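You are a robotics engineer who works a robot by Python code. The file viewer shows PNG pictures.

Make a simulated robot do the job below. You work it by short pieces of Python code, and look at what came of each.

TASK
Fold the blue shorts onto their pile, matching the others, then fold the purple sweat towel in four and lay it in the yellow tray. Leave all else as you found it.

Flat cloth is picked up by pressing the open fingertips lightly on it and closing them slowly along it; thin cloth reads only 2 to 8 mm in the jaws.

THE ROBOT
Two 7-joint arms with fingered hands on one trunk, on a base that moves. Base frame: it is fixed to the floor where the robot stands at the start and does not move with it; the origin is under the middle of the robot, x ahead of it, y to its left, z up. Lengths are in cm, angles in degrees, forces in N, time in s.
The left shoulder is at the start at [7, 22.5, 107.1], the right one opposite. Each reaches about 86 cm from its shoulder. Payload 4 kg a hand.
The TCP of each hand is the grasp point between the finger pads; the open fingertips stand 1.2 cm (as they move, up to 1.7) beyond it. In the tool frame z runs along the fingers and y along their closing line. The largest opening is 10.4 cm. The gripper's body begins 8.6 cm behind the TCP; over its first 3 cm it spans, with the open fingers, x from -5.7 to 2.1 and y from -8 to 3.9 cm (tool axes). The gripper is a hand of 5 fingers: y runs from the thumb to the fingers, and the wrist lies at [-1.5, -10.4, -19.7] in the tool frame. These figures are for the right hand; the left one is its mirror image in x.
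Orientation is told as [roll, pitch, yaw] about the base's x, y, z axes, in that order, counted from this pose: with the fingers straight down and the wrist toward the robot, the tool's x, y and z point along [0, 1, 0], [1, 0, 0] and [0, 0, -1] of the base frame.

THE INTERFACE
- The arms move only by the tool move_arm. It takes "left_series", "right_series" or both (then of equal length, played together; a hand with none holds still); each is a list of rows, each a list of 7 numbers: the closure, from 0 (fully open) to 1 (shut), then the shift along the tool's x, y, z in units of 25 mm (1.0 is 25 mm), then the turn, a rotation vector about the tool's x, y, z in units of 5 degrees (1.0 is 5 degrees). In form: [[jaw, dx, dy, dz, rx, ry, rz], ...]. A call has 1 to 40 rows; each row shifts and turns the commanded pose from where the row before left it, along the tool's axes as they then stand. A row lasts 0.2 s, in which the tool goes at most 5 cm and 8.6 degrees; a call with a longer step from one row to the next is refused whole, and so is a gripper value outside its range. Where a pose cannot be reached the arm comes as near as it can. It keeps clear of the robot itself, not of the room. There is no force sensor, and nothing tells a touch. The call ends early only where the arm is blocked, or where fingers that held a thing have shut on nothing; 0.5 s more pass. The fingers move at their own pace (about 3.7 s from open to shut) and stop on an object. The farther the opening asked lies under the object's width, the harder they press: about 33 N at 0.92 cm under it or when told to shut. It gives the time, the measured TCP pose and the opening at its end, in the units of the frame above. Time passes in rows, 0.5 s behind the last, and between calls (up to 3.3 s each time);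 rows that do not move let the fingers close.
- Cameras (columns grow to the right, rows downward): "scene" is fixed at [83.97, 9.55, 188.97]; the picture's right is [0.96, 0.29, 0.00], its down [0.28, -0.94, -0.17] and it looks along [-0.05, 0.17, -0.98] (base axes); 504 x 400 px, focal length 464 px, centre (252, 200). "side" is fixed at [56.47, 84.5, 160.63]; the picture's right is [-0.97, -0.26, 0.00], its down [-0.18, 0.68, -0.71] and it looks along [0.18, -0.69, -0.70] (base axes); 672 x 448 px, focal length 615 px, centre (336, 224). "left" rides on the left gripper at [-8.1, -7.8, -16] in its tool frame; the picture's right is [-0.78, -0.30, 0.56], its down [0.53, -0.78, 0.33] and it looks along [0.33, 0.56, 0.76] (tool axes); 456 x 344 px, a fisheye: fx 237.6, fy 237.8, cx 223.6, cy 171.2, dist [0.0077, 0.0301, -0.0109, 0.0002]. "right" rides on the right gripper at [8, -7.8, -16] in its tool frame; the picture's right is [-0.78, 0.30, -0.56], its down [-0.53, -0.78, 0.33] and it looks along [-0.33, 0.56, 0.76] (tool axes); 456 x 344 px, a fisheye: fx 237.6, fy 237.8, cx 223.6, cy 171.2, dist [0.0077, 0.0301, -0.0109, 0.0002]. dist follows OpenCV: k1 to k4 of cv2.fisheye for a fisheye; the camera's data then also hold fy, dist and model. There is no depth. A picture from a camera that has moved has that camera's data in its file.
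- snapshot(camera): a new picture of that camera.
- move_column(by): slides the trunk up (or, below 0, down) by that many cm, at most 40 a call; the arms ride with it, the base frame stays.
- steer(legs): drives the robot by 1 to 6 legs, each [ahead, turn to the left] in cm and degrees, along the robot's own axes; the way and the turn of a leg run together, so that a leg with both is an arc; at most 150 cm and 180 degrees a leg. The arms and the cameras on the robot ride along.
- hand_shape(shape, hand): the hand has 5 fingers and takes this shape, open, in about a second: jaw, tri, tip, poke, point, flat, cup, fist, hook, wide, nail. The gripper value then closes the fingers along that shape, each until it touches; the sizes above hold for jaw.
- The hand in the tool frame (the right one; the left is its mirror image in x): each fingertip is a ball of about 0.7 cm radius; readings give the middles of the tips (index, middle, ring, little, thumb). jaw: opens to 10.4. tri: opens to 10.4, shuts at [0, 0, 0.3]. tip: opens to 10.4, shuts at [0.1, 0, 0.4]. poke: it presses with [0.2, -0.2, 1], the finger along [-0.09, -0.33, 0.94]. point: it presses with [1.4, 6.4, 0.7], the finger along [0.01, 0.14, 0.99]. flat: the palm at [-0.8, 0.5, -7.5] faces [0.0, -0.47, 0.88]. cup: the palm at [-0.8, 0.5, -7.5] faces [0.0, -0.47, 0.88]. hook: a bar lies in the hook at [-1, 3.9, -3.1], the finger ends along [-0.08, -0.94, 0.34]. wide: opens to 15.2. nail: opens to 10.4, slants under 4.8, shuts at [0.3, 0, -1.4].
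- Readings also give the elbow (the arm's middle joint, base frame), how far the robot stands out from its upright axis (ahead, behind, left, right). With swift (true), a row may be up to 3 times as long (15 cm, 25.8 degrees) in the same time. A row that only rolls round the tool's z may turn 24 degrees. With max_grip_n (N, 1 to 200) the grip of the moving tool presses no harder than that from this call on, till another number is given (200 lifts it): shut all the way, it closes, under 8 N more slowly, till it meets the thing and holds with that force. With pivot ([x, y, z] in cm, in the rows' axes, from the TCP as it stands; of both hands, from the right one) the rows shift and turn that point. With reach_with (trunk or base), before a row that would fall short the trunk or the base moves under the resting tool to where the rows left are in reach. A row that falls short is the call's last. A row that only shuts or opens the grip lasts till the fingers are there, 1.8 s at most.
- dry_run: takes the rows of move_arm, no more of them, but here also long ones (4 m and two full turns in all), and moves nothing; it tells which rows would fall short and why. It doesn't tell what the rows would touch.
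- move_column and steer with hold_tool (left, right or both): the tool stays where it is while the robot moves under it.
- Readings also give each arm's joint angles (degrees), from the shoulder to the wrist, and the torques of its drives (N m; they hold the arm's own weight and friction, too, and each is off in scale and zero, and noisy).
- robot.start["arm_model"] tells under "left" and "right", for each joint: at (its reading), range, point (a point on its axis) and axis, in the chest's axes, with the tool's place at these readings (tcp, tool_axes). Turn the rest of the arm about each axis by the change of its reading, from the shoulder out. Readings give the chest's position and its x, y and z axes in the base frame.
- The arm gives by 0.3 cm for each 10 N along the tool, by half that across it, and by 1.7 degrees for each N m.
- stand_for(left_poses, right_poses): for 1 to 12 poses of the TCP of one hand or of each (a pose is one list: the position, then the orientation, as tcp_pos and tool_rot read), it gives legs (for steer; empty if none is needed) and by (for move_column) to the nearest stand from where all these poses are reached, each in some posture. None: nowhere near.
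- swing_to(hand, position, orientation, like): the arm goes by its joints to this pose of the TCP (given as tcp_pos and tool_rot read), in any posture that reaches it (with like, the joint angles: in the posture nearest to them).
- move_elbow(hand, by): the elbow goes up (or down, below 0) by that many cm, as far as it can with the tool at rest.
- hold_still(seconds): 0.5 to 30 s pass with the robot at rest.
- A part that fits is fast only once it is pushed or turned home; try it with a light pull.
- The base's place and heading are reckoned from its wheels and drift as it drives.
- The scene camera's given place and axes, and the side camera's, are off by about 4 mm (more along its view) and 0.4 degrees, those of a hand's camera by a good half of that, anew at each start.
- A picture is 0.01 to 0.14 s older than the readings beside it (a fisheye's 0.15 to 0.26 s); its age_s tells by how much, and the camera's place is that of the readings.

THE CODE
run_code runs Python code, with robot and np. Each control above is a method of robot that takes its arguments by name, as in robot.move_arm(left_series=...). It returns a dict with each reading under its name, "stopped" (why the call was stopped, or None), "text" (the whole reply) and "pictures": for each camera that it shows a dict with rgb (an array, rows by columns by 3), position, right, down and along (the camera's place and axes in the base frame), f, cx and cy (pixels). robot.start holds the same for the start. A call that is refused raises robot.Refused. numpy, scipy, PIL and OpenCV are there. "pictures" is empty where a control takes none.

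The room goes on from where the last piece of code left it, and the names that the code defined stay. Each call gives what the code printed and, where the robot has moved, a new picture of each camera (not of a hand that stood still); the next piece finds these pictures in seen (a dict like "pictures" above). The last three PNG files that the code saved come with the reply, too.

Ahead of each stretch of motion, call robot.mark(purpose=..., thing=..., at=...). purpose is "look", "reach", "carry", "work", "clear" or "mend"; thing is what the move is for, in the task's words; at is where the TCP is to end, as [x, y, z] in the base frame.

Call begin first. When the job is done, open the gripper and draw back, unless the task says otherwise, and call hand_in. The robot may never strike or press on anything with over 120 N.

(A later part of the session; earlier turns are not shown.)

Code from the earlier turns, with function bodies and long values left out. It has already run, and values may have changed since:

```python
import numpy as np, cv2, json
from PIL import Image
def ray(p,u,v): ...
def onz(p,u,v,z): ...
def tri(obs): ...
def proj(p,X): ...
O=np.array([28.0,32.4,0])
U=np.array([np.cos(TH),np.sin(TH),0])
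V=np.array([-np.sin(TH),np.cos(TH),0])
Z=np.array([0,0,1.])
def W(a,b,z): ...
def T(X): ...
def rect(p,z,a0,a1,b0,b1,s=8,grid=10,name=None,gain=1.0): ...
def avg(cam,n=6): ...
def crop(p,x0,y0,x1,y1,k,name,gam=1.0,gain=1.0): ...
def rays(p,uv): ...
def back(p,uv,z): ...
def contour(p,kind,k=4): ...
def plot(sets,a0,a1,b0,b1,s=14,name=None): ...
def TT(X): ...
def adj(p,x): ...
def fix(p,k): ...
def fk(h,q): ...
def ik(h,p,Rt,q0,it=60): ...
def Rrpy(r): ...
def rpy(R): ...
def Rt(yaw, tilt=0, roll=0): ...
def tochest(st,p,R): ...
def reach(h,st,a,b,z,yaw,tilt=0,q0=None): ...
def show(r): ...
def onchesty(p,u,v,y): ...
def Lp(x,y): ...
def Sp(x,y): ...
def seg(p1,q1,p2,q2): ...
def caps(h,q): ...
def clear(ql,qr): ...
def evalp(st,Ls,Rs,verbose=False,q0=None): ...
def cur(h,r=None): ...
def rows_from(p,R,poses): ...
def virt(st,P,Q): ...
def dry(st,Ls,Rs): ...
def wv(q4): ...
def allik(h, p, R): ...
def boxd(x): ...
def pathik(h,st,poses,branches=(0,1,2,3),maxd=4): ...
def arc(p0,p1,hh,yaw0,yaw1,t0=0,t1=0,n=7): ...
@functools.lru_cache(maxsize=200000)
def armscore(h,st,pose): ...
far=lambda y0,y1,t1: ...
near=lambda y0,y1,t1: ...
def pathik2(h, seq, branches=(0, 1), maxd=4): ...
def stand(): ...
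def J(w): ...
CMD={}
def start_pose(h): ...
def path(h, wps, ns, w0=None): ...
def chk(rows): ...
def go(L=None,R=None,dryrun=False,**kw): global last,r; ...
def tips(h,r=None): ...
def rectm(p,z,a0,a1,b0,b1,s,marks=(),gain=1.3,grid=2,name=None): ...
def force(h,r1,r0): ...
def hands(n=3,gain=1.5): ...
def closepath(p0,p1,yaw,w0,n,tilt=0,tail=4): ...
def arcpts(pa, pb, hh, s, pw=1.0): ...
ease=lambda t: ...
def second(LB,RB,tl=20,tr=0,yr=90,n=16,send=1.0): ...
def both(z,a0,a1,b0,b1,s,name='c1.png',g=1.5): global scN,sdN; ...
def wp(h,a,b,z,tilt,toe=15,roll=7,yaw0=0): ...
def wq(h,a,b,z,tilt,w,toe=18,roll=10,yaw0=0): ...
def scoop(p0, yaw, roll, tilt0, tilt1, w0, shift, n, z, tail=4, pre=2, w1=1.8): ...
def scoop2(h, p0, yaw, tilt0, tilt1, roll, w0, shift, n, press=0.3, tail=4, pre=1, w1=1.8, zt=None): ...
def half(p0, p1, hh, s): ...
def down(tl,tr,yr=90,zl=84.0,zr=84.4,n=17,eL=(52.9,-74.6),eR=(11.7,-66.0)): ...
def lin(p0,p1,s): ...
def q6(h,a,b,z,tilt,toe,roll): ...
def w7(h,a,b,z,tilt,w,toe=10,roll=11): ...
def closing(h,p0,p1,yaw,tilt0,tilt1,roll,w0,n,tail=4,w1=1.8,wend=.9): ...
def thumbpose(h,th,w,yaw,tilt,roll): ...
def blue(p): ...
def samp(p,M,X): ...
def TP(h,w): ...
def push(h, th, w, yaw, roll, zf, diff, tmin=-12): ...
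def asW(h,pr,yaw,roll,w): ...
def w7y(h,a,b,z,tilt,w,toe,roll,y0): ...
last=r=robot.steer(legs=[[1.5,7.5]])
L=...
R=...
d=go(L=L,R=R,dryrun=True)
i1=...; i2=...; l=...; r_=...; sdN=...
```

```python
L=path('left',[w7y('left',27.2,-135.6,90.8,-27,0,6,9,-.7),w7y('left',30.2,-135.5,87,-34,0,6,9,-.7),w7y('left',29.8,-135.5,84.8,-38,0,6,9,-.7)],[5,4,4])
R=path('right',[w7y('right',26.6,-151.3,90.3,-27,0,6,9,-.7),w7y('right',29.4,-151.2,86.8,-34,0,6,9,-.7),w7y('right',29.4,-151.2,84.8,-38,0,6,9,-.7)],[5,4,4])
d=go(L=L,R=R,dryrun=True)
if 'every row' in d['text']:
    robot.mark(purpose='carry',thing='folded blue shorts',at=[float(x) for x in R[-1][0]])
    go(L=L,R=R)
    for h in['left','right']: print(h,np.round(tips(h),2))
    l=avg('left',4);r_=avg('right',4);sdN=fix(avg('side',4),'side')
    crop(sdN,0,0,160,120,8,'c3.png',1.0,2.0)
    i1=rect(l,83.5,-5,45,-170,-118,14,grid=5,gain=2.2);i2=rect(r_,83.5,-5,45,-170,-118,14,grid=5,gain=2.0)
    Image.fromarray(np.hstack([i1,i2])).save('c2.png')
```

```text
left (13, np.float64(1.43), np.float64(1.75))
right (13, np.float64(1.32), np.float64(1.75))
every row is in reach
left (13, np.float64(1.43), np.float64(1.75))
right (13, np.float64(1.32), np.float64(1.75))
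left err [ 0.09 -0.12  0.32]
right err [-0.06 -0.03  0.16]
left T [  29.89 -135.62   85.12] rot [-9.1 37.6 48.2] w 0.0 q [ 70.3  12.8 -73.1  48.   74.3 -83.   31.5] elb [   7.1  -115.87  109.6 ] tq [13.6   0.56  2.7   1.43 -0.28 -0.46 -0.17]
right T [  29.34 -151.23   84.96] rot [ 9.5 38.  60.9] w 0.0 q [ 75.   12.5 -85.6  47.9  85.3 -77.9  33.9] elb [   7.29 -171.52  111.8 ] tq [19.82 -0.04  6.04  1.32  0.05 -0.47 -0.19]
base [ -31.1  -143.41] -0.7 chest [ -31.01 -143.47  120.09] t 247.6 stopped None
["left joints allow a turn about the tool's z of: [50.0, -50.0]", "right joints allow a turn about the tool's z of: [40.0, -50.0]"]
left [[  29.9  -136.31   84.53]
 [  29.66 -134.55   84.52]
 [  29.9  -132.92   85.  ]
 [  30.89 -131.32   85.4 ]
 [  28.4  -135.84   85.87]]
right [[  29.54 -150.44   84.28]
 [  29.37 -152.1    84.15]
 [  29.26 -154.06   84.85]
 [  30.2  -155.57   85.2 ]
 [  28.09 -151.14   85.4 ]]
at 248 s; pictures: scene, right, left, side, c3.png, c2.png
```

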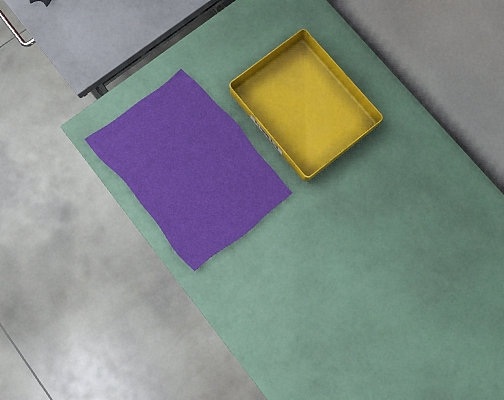

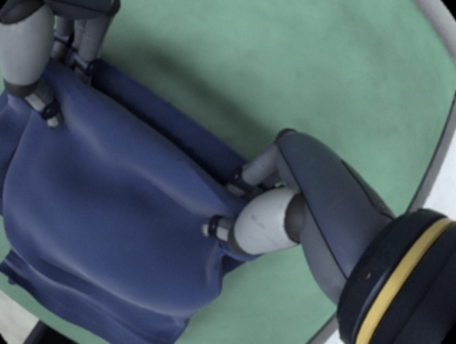

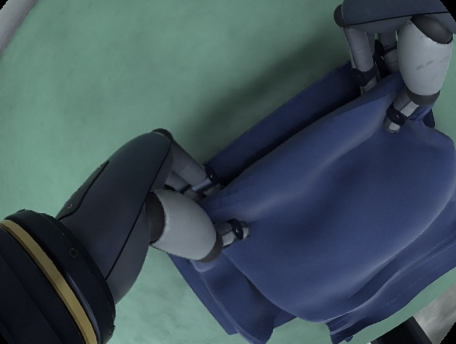

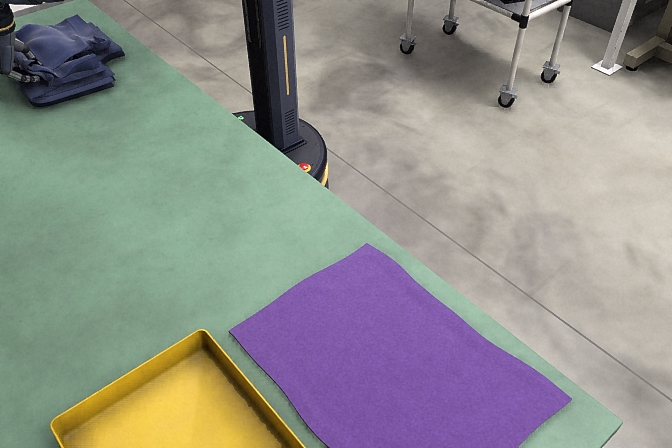

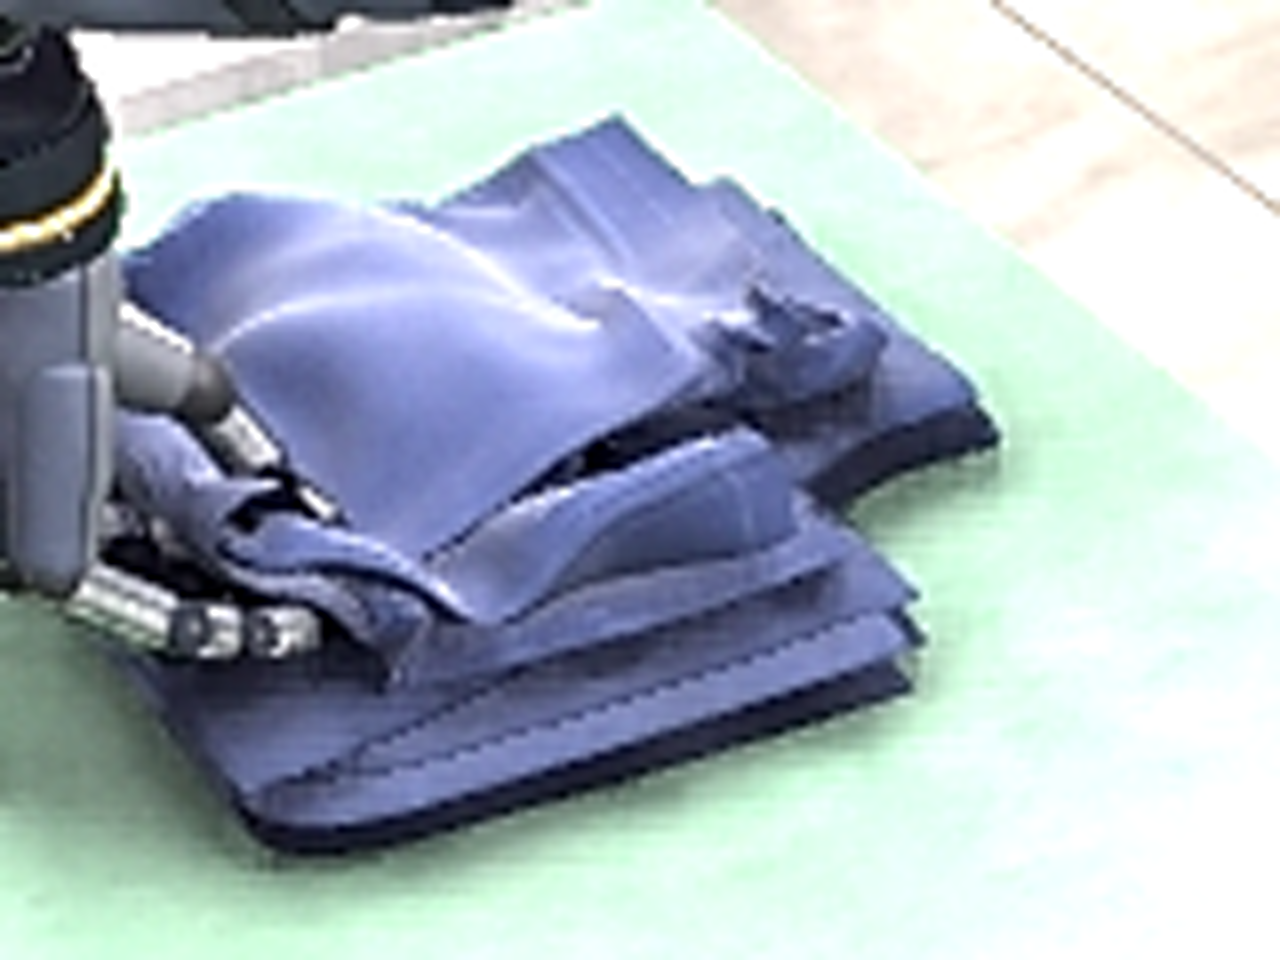

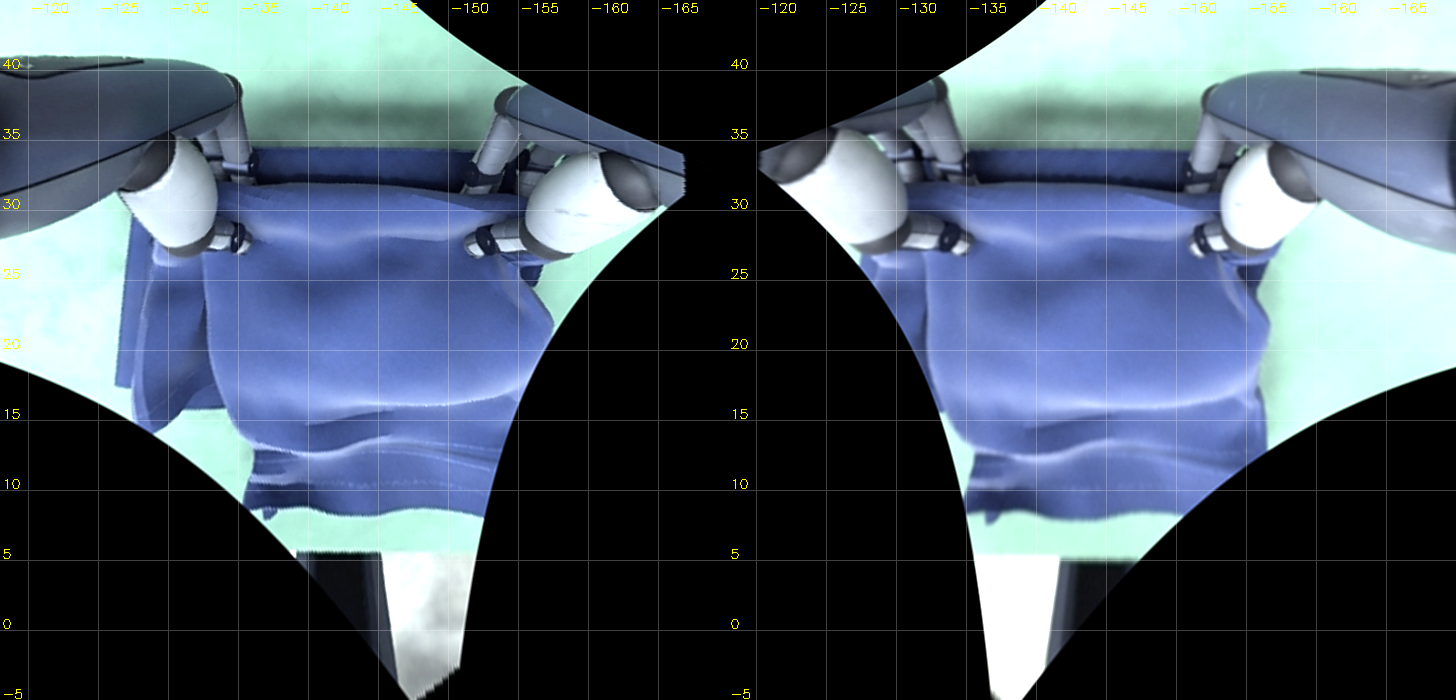

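```python
def fingpose(h,f,w,yaw,tilt,roll):
    # f: (a,b,z) of the middle between index and middle tips
    Rm=Rt(yaw,tilt,roll);y=w/2+.75
    return tuple(T(W(*f)-Rm@np.array([0,y,.4])))+(yaw,tilt,w,roll)
PP={}
for h,b,a0,yaw,roll in(('left',-135.5,29.9,-6.7,-9),('right',-151.2,29.6,5.3,9)):
    wps=[fingpose(h,(a0+.6,b,84.5),2.2,yaw,-36,roll),fingpose(h,(a0+2.6,b,84.4),4.4,yaw,-33,roll),fingpose(h,(36.6,b,84.3),5.5,yaw,-28,roll),fingpose(h,(37.5,b,87.5),5.5,yaw,-22,roll)]
    wps.append((31,b+(1.5 if h=='left' else -1.5),95,yaw,-10,5.5,roll))
    print(np.round(wps,1));PP[h]=path(h,wps,[4,4,4,3,4])
L,R=PP['left'],PP['right']
d=go(L=L,R=R,dryrun=True)
if 'every row' in d['text']:
    robot.mark(purpose='clear',thing='folded blue shorts',at=[float(x) for x in R[-1][0]])
    go(L=L,R=R)
    l=avg('left',4);r_=avg('right',4);sdN=fix(avg('side',4),'side')
    crop(sdN,0,0,160,120,8,'c3.png',1.0,2.0)
    i1=rect(l,84,-5,45,-170,-118,14,grid=5,gain=2.2);i2=rect(r_,84,-5,45,-170,-118,14,grid=5,gain=2.0)
    Image.fromarray(np.hstack([i1,i2])).save('c2.png')
```

```text
[[  29.3 -135.3   85.9   -6.7  -36.     2.2   -9. ]
 [  30.3 -135.2   86.3   -6.7  -33.     4.4   -9. ]
 [  33.7 -135.1   86.3   -6.7  -28.     5.5   -9. ]
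 [  34.4 -135.1   89.2   -6.7  -22.     5.5   -9. ]
 [  31.  -134.    95.    -6.7  -10.     5.5   -9. ]]
[[  28.9 -151.4   85.9    5.3  -36.     2.2    9. ]
 [  30.  -151.5   86.3    5.3  -33.     4.4    9. ]
 [  33.7 -151.5   86.3    5.3  -28.     5.5    9. ]
 [  34.4 -151.5   89.2    5.3  -22.     5.5    9. ]
 [  31.  -152.7   95.     5.3  -10.     5.5    9. ]]
left (19, np.float64(2.2), np.float64(3.0))
right (19, np.float64(2.2), np.float64(3.0))
every row is in reach
left (19, np.float64(2.2), np.float64(3.0))
right (19, np.float64(2.2), np.float64(3.0))
left err [-0.08 -0.08  0.16]
right err [-0.11 -0.04  0.15]
left T [  30.92 -134.08   95.16] rot [-9.  10.1 48.5] w 5.46 q [ 73.4  32.1 -72.8  87.3  60.9 -73.1  50.9] elb [   4.32 -105.38  112.5 ] tq [14.84  0.25  6.09  1.78 -0.3   0.34 -0.09]
right T [  30.89 -152.74   95.15] rot [ 9.3 10.2 60.4] w 5.46 q [ 82.2  31.5 -85.9  86.2  67.2 -66.2  56. ] elb [   4.49 -181.86  116.4 ] tq [20.71  0.46 11.17  1.03 -0.25  0.38 -0.06]
base [ -31.11 -143.41] -0.7 chest [ -30.97 -143.45  120.23] t 252.5 stopped None
["left joints allow a turn about the tool's z of: [100.0, -110.0]", "right joints allow a turn about the tool's z of: [110.0, -100.0]"]
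at 253 s; pictures: scene, right, left, side, c3.png, c2.png
```

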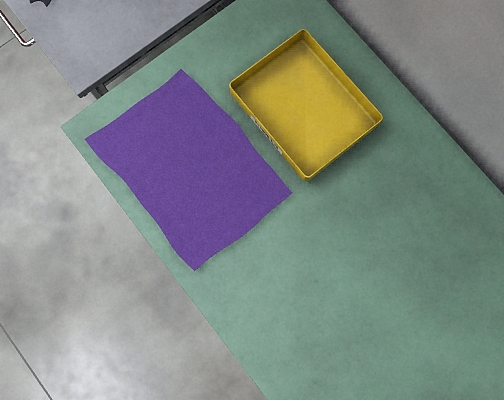

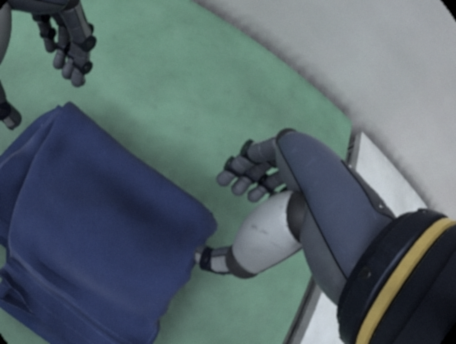

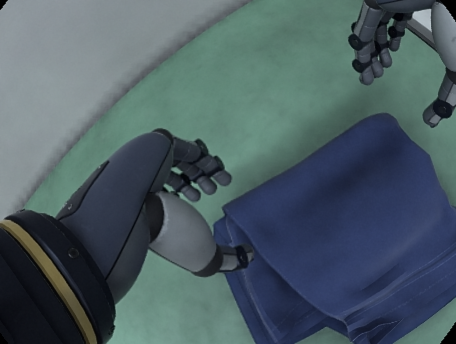

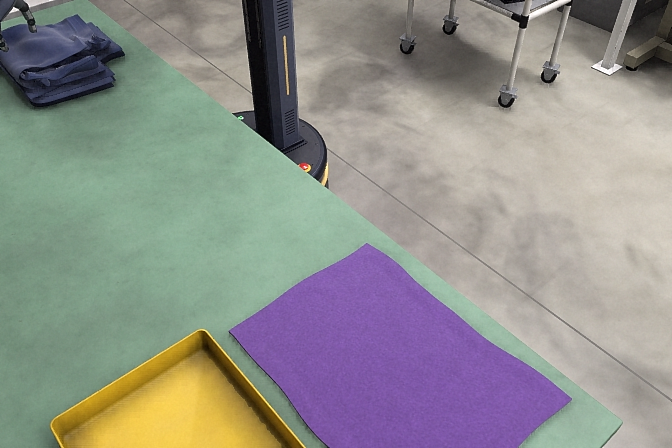

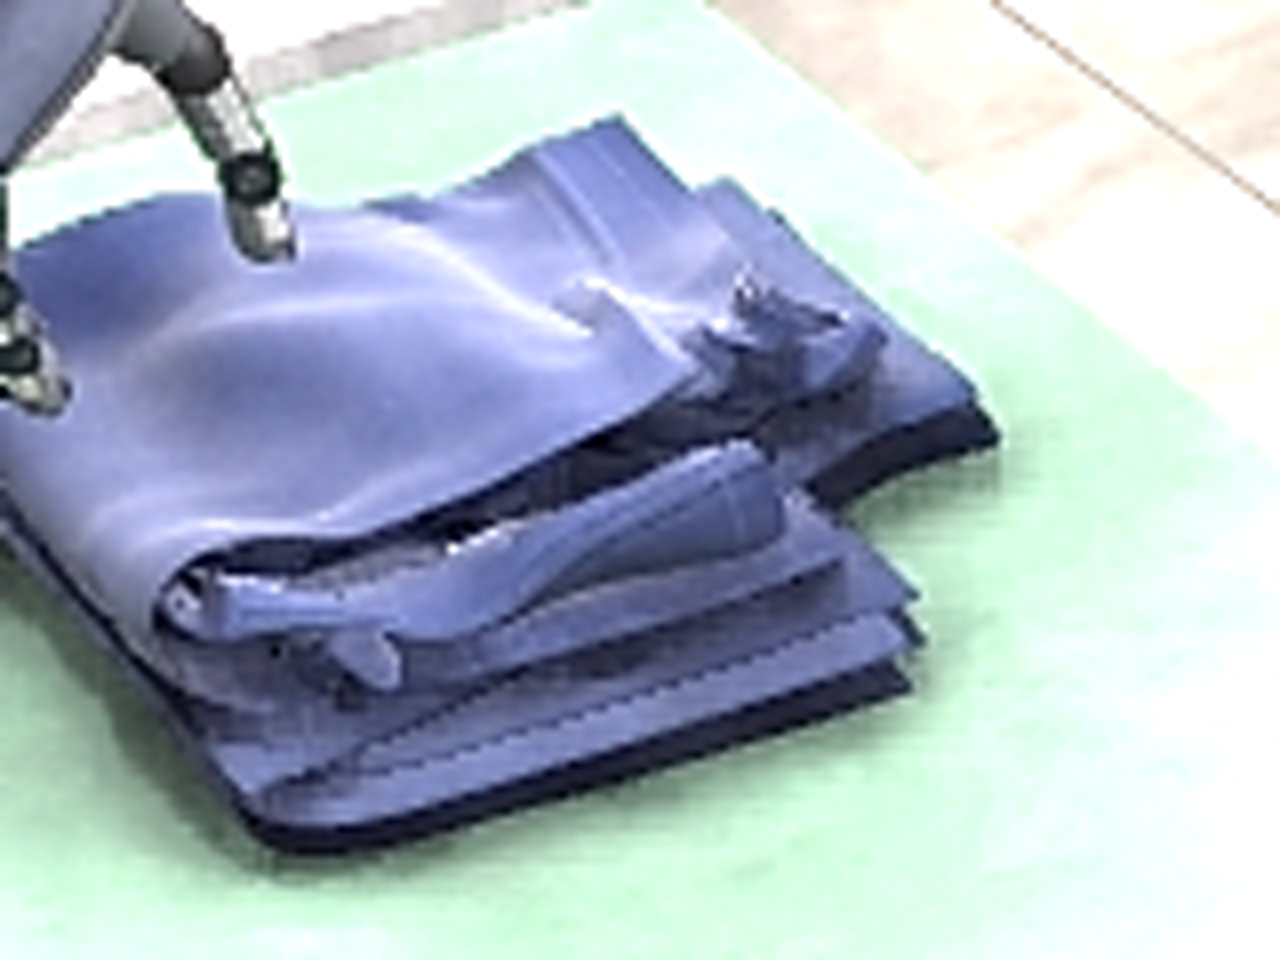

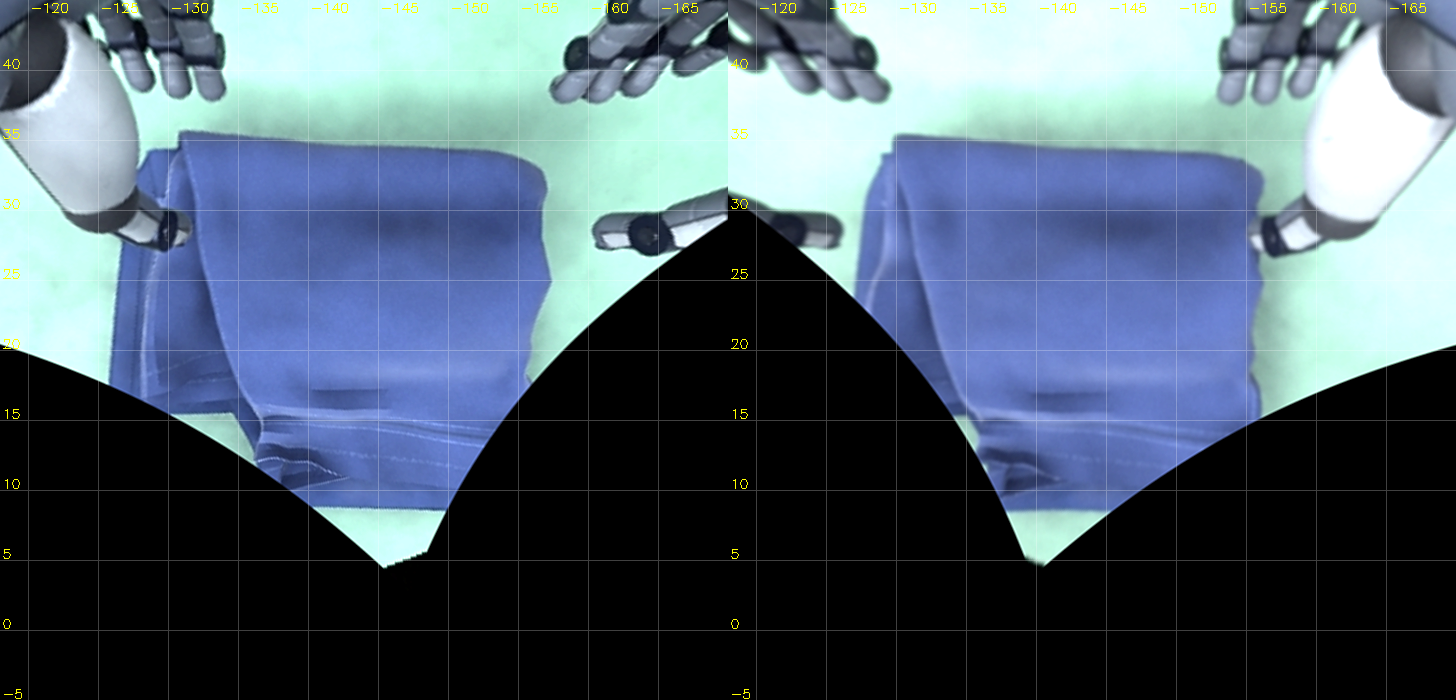

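```python
l=avg('left',8);r_=avg('right',8);sdN=fix(avg('side',10),'side')
crop(l,200,100,456,344,5,'c1.png',1.0,2.8)
crop(r_,0,90,240,344,5,'c2.png',1.0,2.3)
# plane-sweep stereo between the two hand cameras
from scipy.ndimage import gaussian_filter as gf
def sweep(p1,p2,a0,a1,b0,b1,s,zs,sig=1.2):
    aa=a1-(np.arange(int((a1-a0)*s))+.5)/s; bb=b1-(np.arange(int((b1-b0)*s))+.5)/s
    A,B=np.meshgrid(aa,bb,indexing='ij');out=[]
    g=[np.log(gf(p['rgb'].astype(float).sum(-1),.8)+10) for p in(p1,p2)]
    for z in zs:
        X=O+A[...,None]*U+B[...,None]*V+z*Z
        i1,i2=[samp(p,G,X) for p,G in zip((p1,p2),g)]
        i1=i1-gf(i1,2*s);i2=i2-gf(i2,2*s);k=sig*s
        out.append(gf(i1*i2,k)/np.sqrt(gf(i1*i1,k)*gf(i2*i2,k)+1e-9))
    out=np.array(out);return zs[out.argmax(0)],out.max(0),aa,bb
H,C,aa,bb=sweep(l,r_,8,36,-158,-126,5,np.arange(82,91,.25))
np.set_printoptions(linewidth=220)
print('   ',np.round(bb[5::10]))
for i in range(2,len(aa),10): print(round(aa[i]),np.where(C[i,5::10]>.7,H[i,5::10],0))
```

```text
[-127. -129. -131. -133. -135. -137. -139. -141. -143. -145. -147. -149. -151. -153. -155. -157.]
36 [83.25 85.5  86.5  86.75 88.   88.25 88.75 88.75 87.5  88.   88.   88.   87.25 86.5  86.   86.  ]
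34 [ 0.    0.    0.   86.75 88.   89.5  89.5  88.75 88.75 89.5  90.25 89.   87.5  86.75 86.5  86.25]
32 [ 0.    0.    0.    0.   87.5  86.5  88.75 89.5  88.75 90.75 90.75 82.   87.25 86.75 86.5  86.25]
30 [ 0.    0.    0.    0.    0.   86.   86.5  86.5  86.75 85.75 85.75 85.   86.75 82.    0.    0.  ]
28 [ 0.    0.    0.    0.    0.   86.25 86.75 88.5  87.5  86.5  87.   86.25 87.    0.    0.    0.  ]
26 [ 0.    0.    0.    0.    0.   86.75 87.   88.   88.   87.5  87.75 87.75 86.75  0.    0.    0.  ]
24 [ 0.    0.    0.    0.    0.   86.5  86.25 87.5  88.   87.75 87.5   0.    0.    0.    0.    0.  ]
22 [ 0.    0.    0.    0.    0.   86.75 85.   86.75 88.   89.   87.25 89.25 87.25  0.    0.    0.  ]
20 [ 0.    0.    0.    0.    0.   82.   84.   85.75 86.5  87.   85.75 83.75 84.25 82.25  0.    0.  ]
18 [ 0.    0.    0.    0.    0.    0.   86.   86.   86.   84.5  87.25 84.5  82.25 82.    0.    0.  ]
16 [ 0.    0.    0.    0.    0.    0.   84.75 86.25 84.5  89.25 86.   83.   82.    0.    0.    0.  ]
14 [ 0.    0.    0.    0.    0.   82.   83.   82.5  82.    0.    0.    0.    0.   90.75 90.75 88.25]
12 [ 0.   84.75 87.5  89.25 90.75 90.75  0.    0.    0.    0.    0.    0.   90.75 89.5  87.25 83.25]
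10 [ 0.   82.   82.5  84.5  90.75 90.75  0.    0.    0.    0.    0.    0.   90.75 87.25 84.5  82.  ]
at 253 s; pictures: c1.png, c2.png
```

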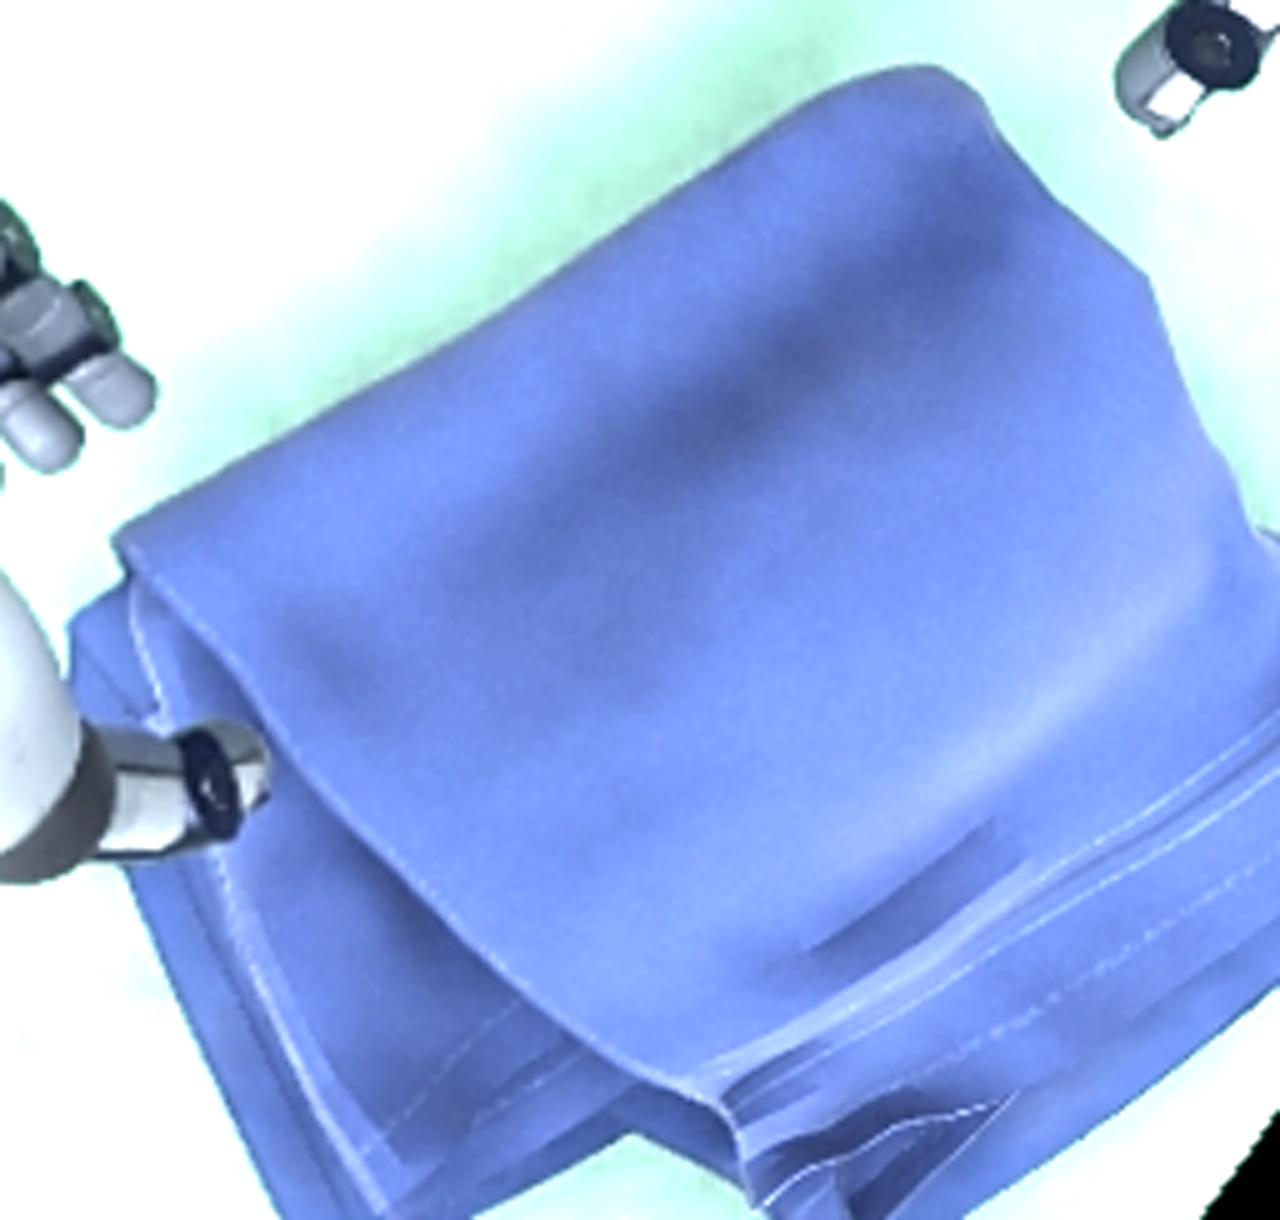

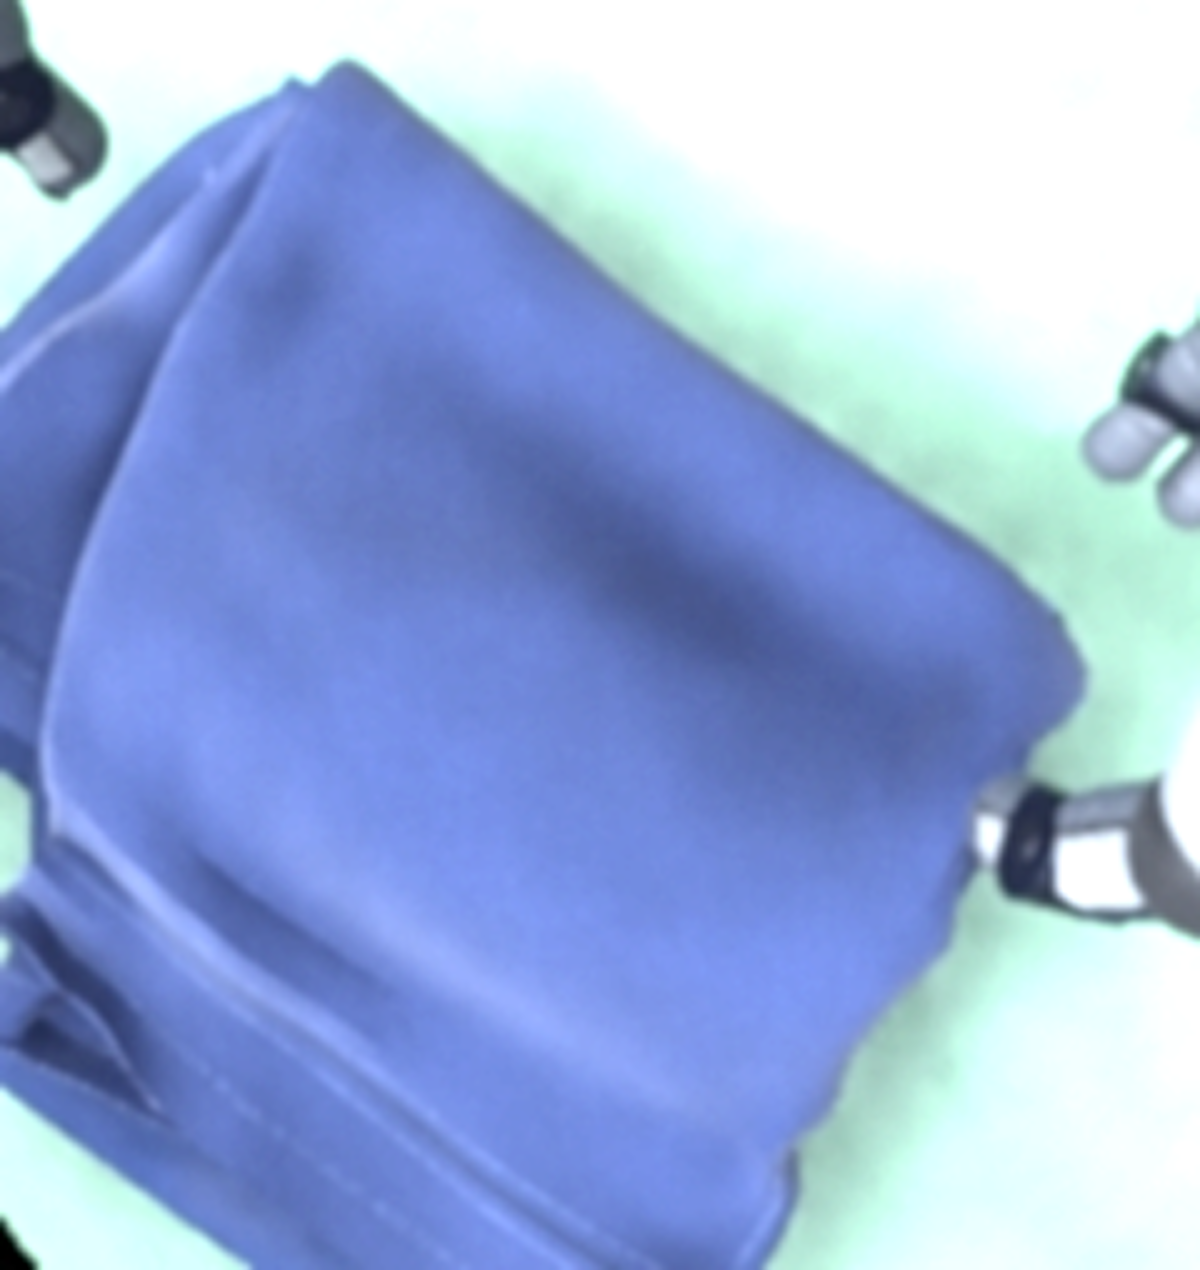

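```python
PP={}
for h,b,yaw,roll in(('left',-137.8,-8,-10),('right',-151.6,8,10)):
    wps=[asW(h,push(h,(19.0,b),6,yaw,roll,89.5,.5,-25),yaw,roll,6),asW(h,push(h,(18.2,b),6,yaw,roll,86.5,.5,-25),yaw,roll,6),
         asW(h,push(h,(16.6,b),6,yaw,roll,84.5,.5,-25),yaw,roll,6),asW(h,push(h,(15.8,b),6.3,yaw,roll,83.8,.4,-25),yaw,roll,6.3),
         asW(h,push(h,(15.6,b),6.3,yaw,roll,84.6,.4,-25),yaw,roll,6.3),asW(h,push(h,(14.5,b),6.3,yaw,roll,88.5,.4,-25),yaw,roll,6.3)]
    wps.append((15,b+(1.5 if h=='left' else -1.5),94,yaw,-8,5,roll))
    print(np.round(wps,1));PP[h]=path(h,wps,[5,3,4,3,2,2,3])
L,R=PP['left'],PP['right']
d=go(L=L,R=R,dryrun=True)
if 'every row' in d['text']:
    robot.mark(purpose='work',thing='folded blue shorts',at=[float(x) for x in R[14][0]])
    go(L=L,R=R)
    l=avg('left',5);r_=avg('right',5);sdN=fix(avg('side',5),'side')
    crop(sdN,0,0,160,120,8,'c3.png',1.0,2.0)
    i1=rect(l,84,-2,40,-163,-121,18,grid=5,gain=2.4);i2=rect(r_,84,-2,40,-163,-121,18,grid=5,gain=2.1)
    Image.fromarray(np.hstack([i1,i2])).save('c2.png')
```

```text
[[  22.8 -138.3   90.9   -8.    -1.5    6.   -10. ]
 [  22.  -138.3   87.9   -8.    -1.5    6.   -10. ]
 [  20.4 -138.3   85.9   -8.    -1.5    6.   -10. ]
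 [  19.7 -138.3   85.1   -8.    -0.7    6.3  -10. ]
 [  19.5 -138.3   85.9   -8.    -0.7    6.3  -10. ]
 [  18.4 -138.3   89.8   -8.    -0.7    6.3  -10. ]
 [  15.  -136.3   94.    -8.    -8.     5.   -10. ]]
[[  22.8 -151.1   90.9    8.    -1.5    6.    10. ]
 [  22.  -151.1   87.9    8.    -1.5    6.    10. ]
 [  20.4 -151.1   85.9    8.    -1.5    6.    10. ]
 [  19.7 -151.1   85.1    8.    -0.7    6.3   10. ]
 [  19.5 -151.1   85.9    8.    -0.7    6.3   10. ]
 [  18.4 -151.1   89.8    8.    -0.7    6.3   10. ]
 [  15.  -153.1   94.     8.    -8.     5.    10. ]]
left (22, np.float64(2.83), np.float64(2.43))
right (22, np.float64(2.54), np.float64(2.43))
every row is in reach
left (22, np.float64(2.83), np.float64(2.43))
right (22, np.float64(2.54), np.float64(2.43))
left err [-0.02 -0.17  0.11]
right err [-0.14 -0.11  0.14]
left T [  14.98 -136.47   94.11] rot [-9.9  7.8 47.1] w 4.99 q [ 66.5  41.8 -74.8 124.   49.9 -81.3  75.1] elb [   0.34 -100.72  110.3 ] tq [10.61  0.74  4.92  1.62 -0.76  0.32 -0.03]
right T [  14.86 -153.21   94.14] rot [10.1  8.1 63.5] w 5.04 q [ 78.1  46.8 -87.6 124.5  54.7 -71.6  76.9] elb [  -0.94 -188.93  115.2 ] tq [15.69  1.46 10.3   1.86 -0.31  0.29 -0.04]
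base [ -31.11 -143.41] -0.7 chest [ -30.99 -143.46  120.14] t 258.1 stopped None
["left joints allow a turn about the tool's z of: [230.0, -140.0]", "right joints allow a turn about the tool's z of: [110.0, -220.0]"]
at 258 s; pictures: scene, right, left, side, c3.png, c2.png
```

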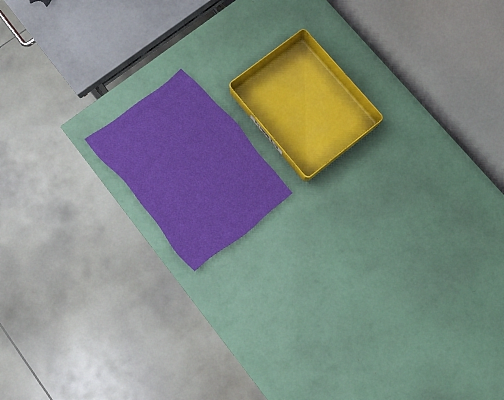

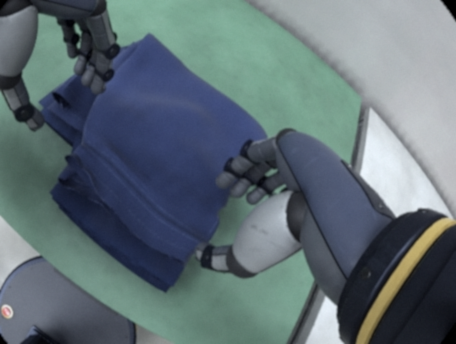

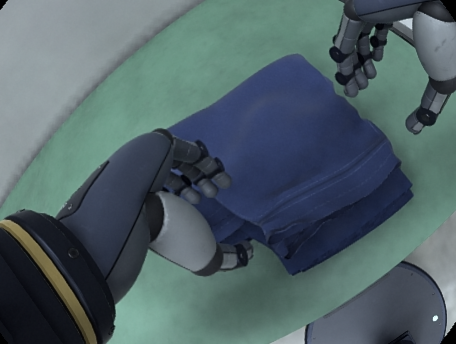

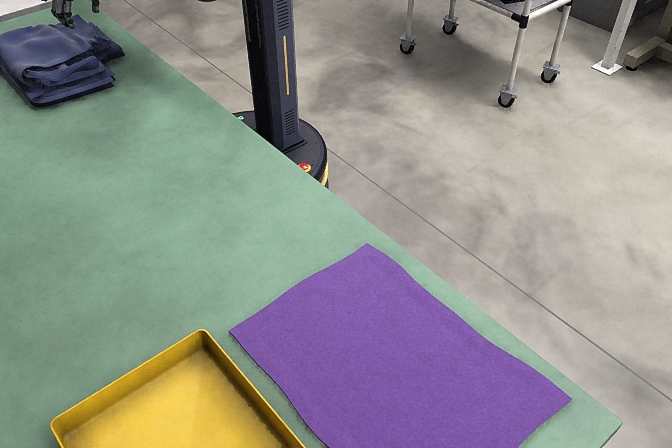

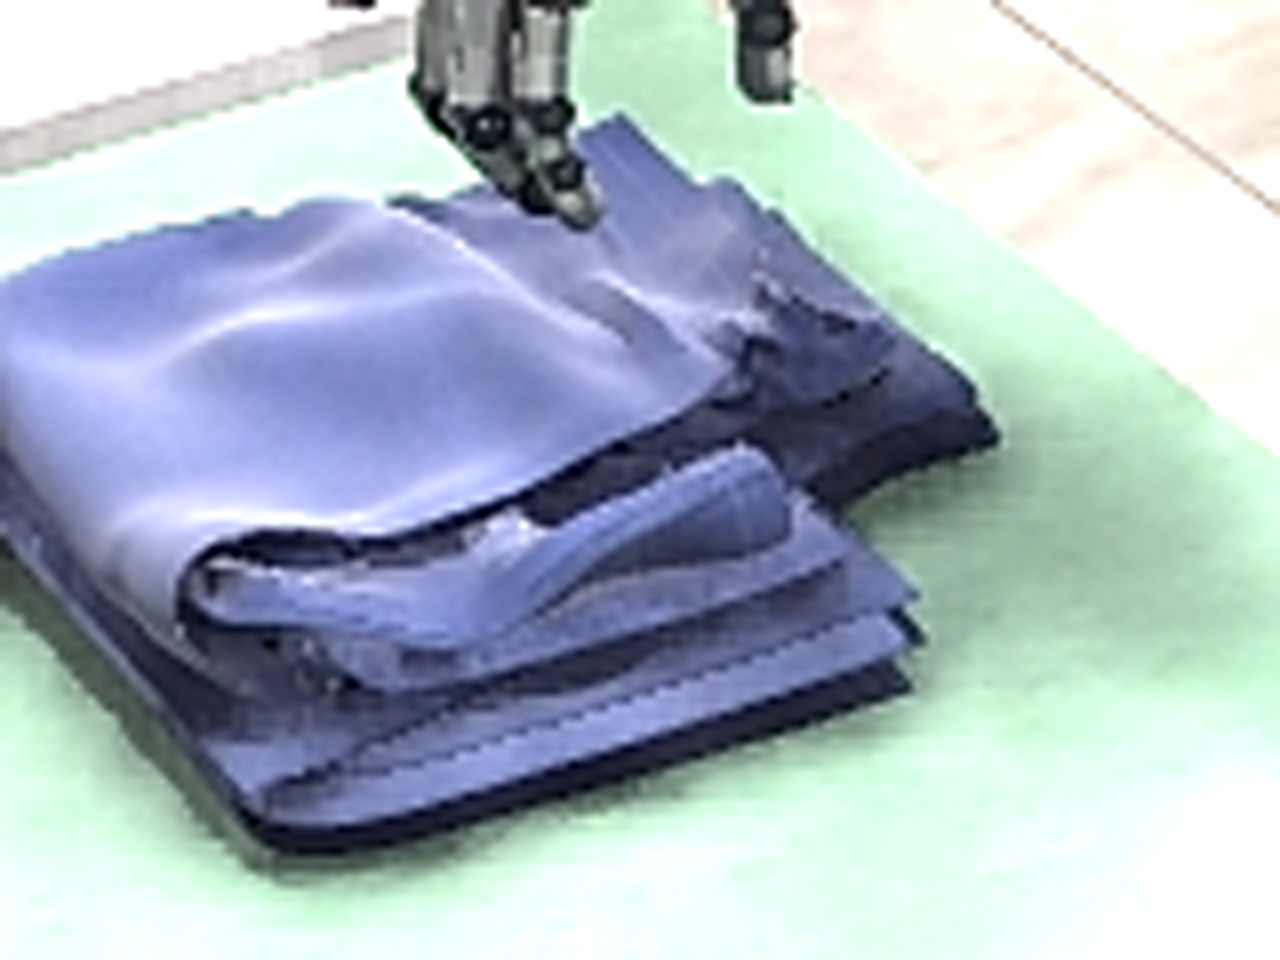

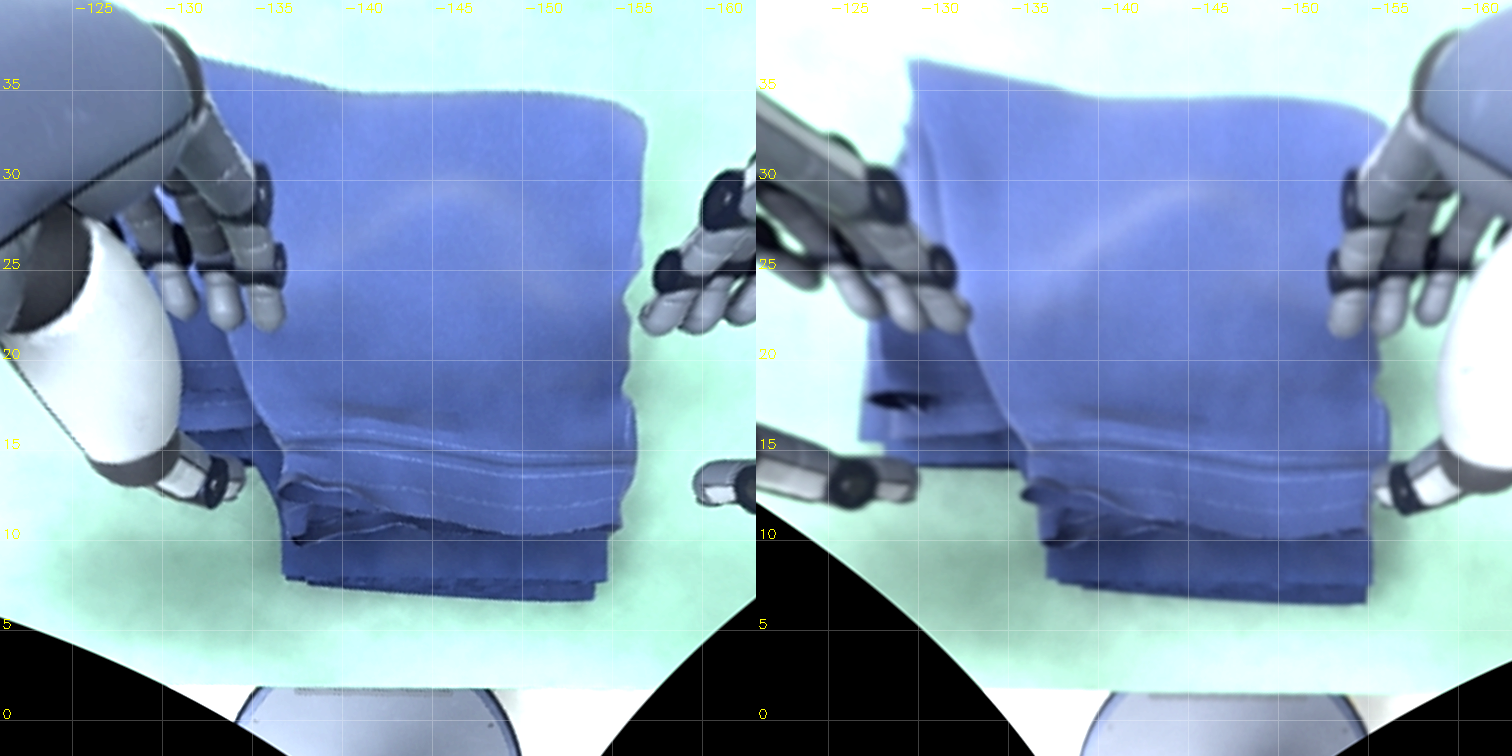

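```python
def fp(h,a,b,zb,yaw,tilt,roll,w):
    # middle fingertip over (a,b); lowest finger's underside at zb
    Rm=Rt(yaw,tilt,roll);o=TP(h,w)@Rm.T
    p=W(a,b,0)-o[1];p[2]=zb+.7-o[:3,2].min()
    return tuple(T(p))+(yaw,tilt,w,roll)
r0=last
L=path('left',[fp('left',14.6,-138.0,87.5,-9,-20,-11,5),fp('left',14.3,-138.0,84,-9,-20,-11,5),fp('left',14.1,-138.0,82.85,-9,-20,-11,5)],[4,3,3])
R=path('right',[fp('right',13.1,-152.6,87.5,9,-20,11,5),fp('right',12.9,-152.6,84,9,-20,11,5),fp('right',12.7,-152.6,82.8,9,-20,11,5)],[4,3,3])
L=[(p,q,J(5)) for p,q,j in L];R=[(p,q,J(5)) for p,q,j in R]
d=go(L=L,R=R,dryrun=True)
if 'every row' in d['text']:
    robot.mark(purpose='work',thing='folded blue shorts',at=[float(x) for x in R[-1][0]])
    go(L=L,R=R)
    for h in['left','right']: print(h,np.round(tips(h),2),np.round(force(h,last,r0),1))
    l,r_=hands();sdN=fix(avg('side',3),'side');crop(sdN,0,0,160,120,8,'c3.png',1.0,2.0)
```

```text
left (10, np.float64(1.78), np.float64(3.02))
right (10, np.float64(2.09), np.float64(3.02))
every row is in reach
left (10, np.float64(1.78), np.float64(3.02))
right (10, np.float64(2.09), np.float64(3.02))
left err [ 0.18 -0.18  0.63]
right err [ 0.1  -0.07  0.64]
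left T [  11.25 -138.71   85.88] rot [-10.8  19.   46.1] w 4.97 q [ 58.9  36.7 -79.  117.3  50.4 -79.   74.8] elb [   0.28 -103.08  106.1 ] tq [ 6.73  1.83  1.45  1.99  0.69 -0.36 -0.03]
right T [   9.76 -152.14   85.84] rot [11.2 19.  64.2] w 4.86 q [ 70.1  43.9 -92.9 121.5  54.1 -69.   78.6] elb [  -0.8  -187.73  111.4 ] tq [ 9.08  2.61  3.22  2.65  0.76 -0.39 -0.02]
base [ -31.1  -143.41] -0.7 chest [ -31.14 -143.46  120.06] t 260.6 stopped None
["left joints allow a turn about the tool's z of: [220.0, -110.0]", "right joints allow a turn about the tool's z of: [110.0, -220.0]"]
left [[  13.97 -139.8    84.57]
 [  14.07 -138.14   84.5 ]
 [  14.58 -136.43   84.3 ]
 [  15.34 -135.05   85.1 ]
 [   8.04 -138.23   86.66]] [ 5.9 -2.7  5. ]
right [[  12.46 -151.03   84.52]
 [  12.58 -152.69   84.41]
 [  13.01 -154.28   84.36]
 [  13.81 -156.01   85.03]
 [   6.61 -152.64   86.69]] [ 7.6  2.8 12.4]
at 261 s; pictures: scene, right, left, side, hands.png, c3.png
```

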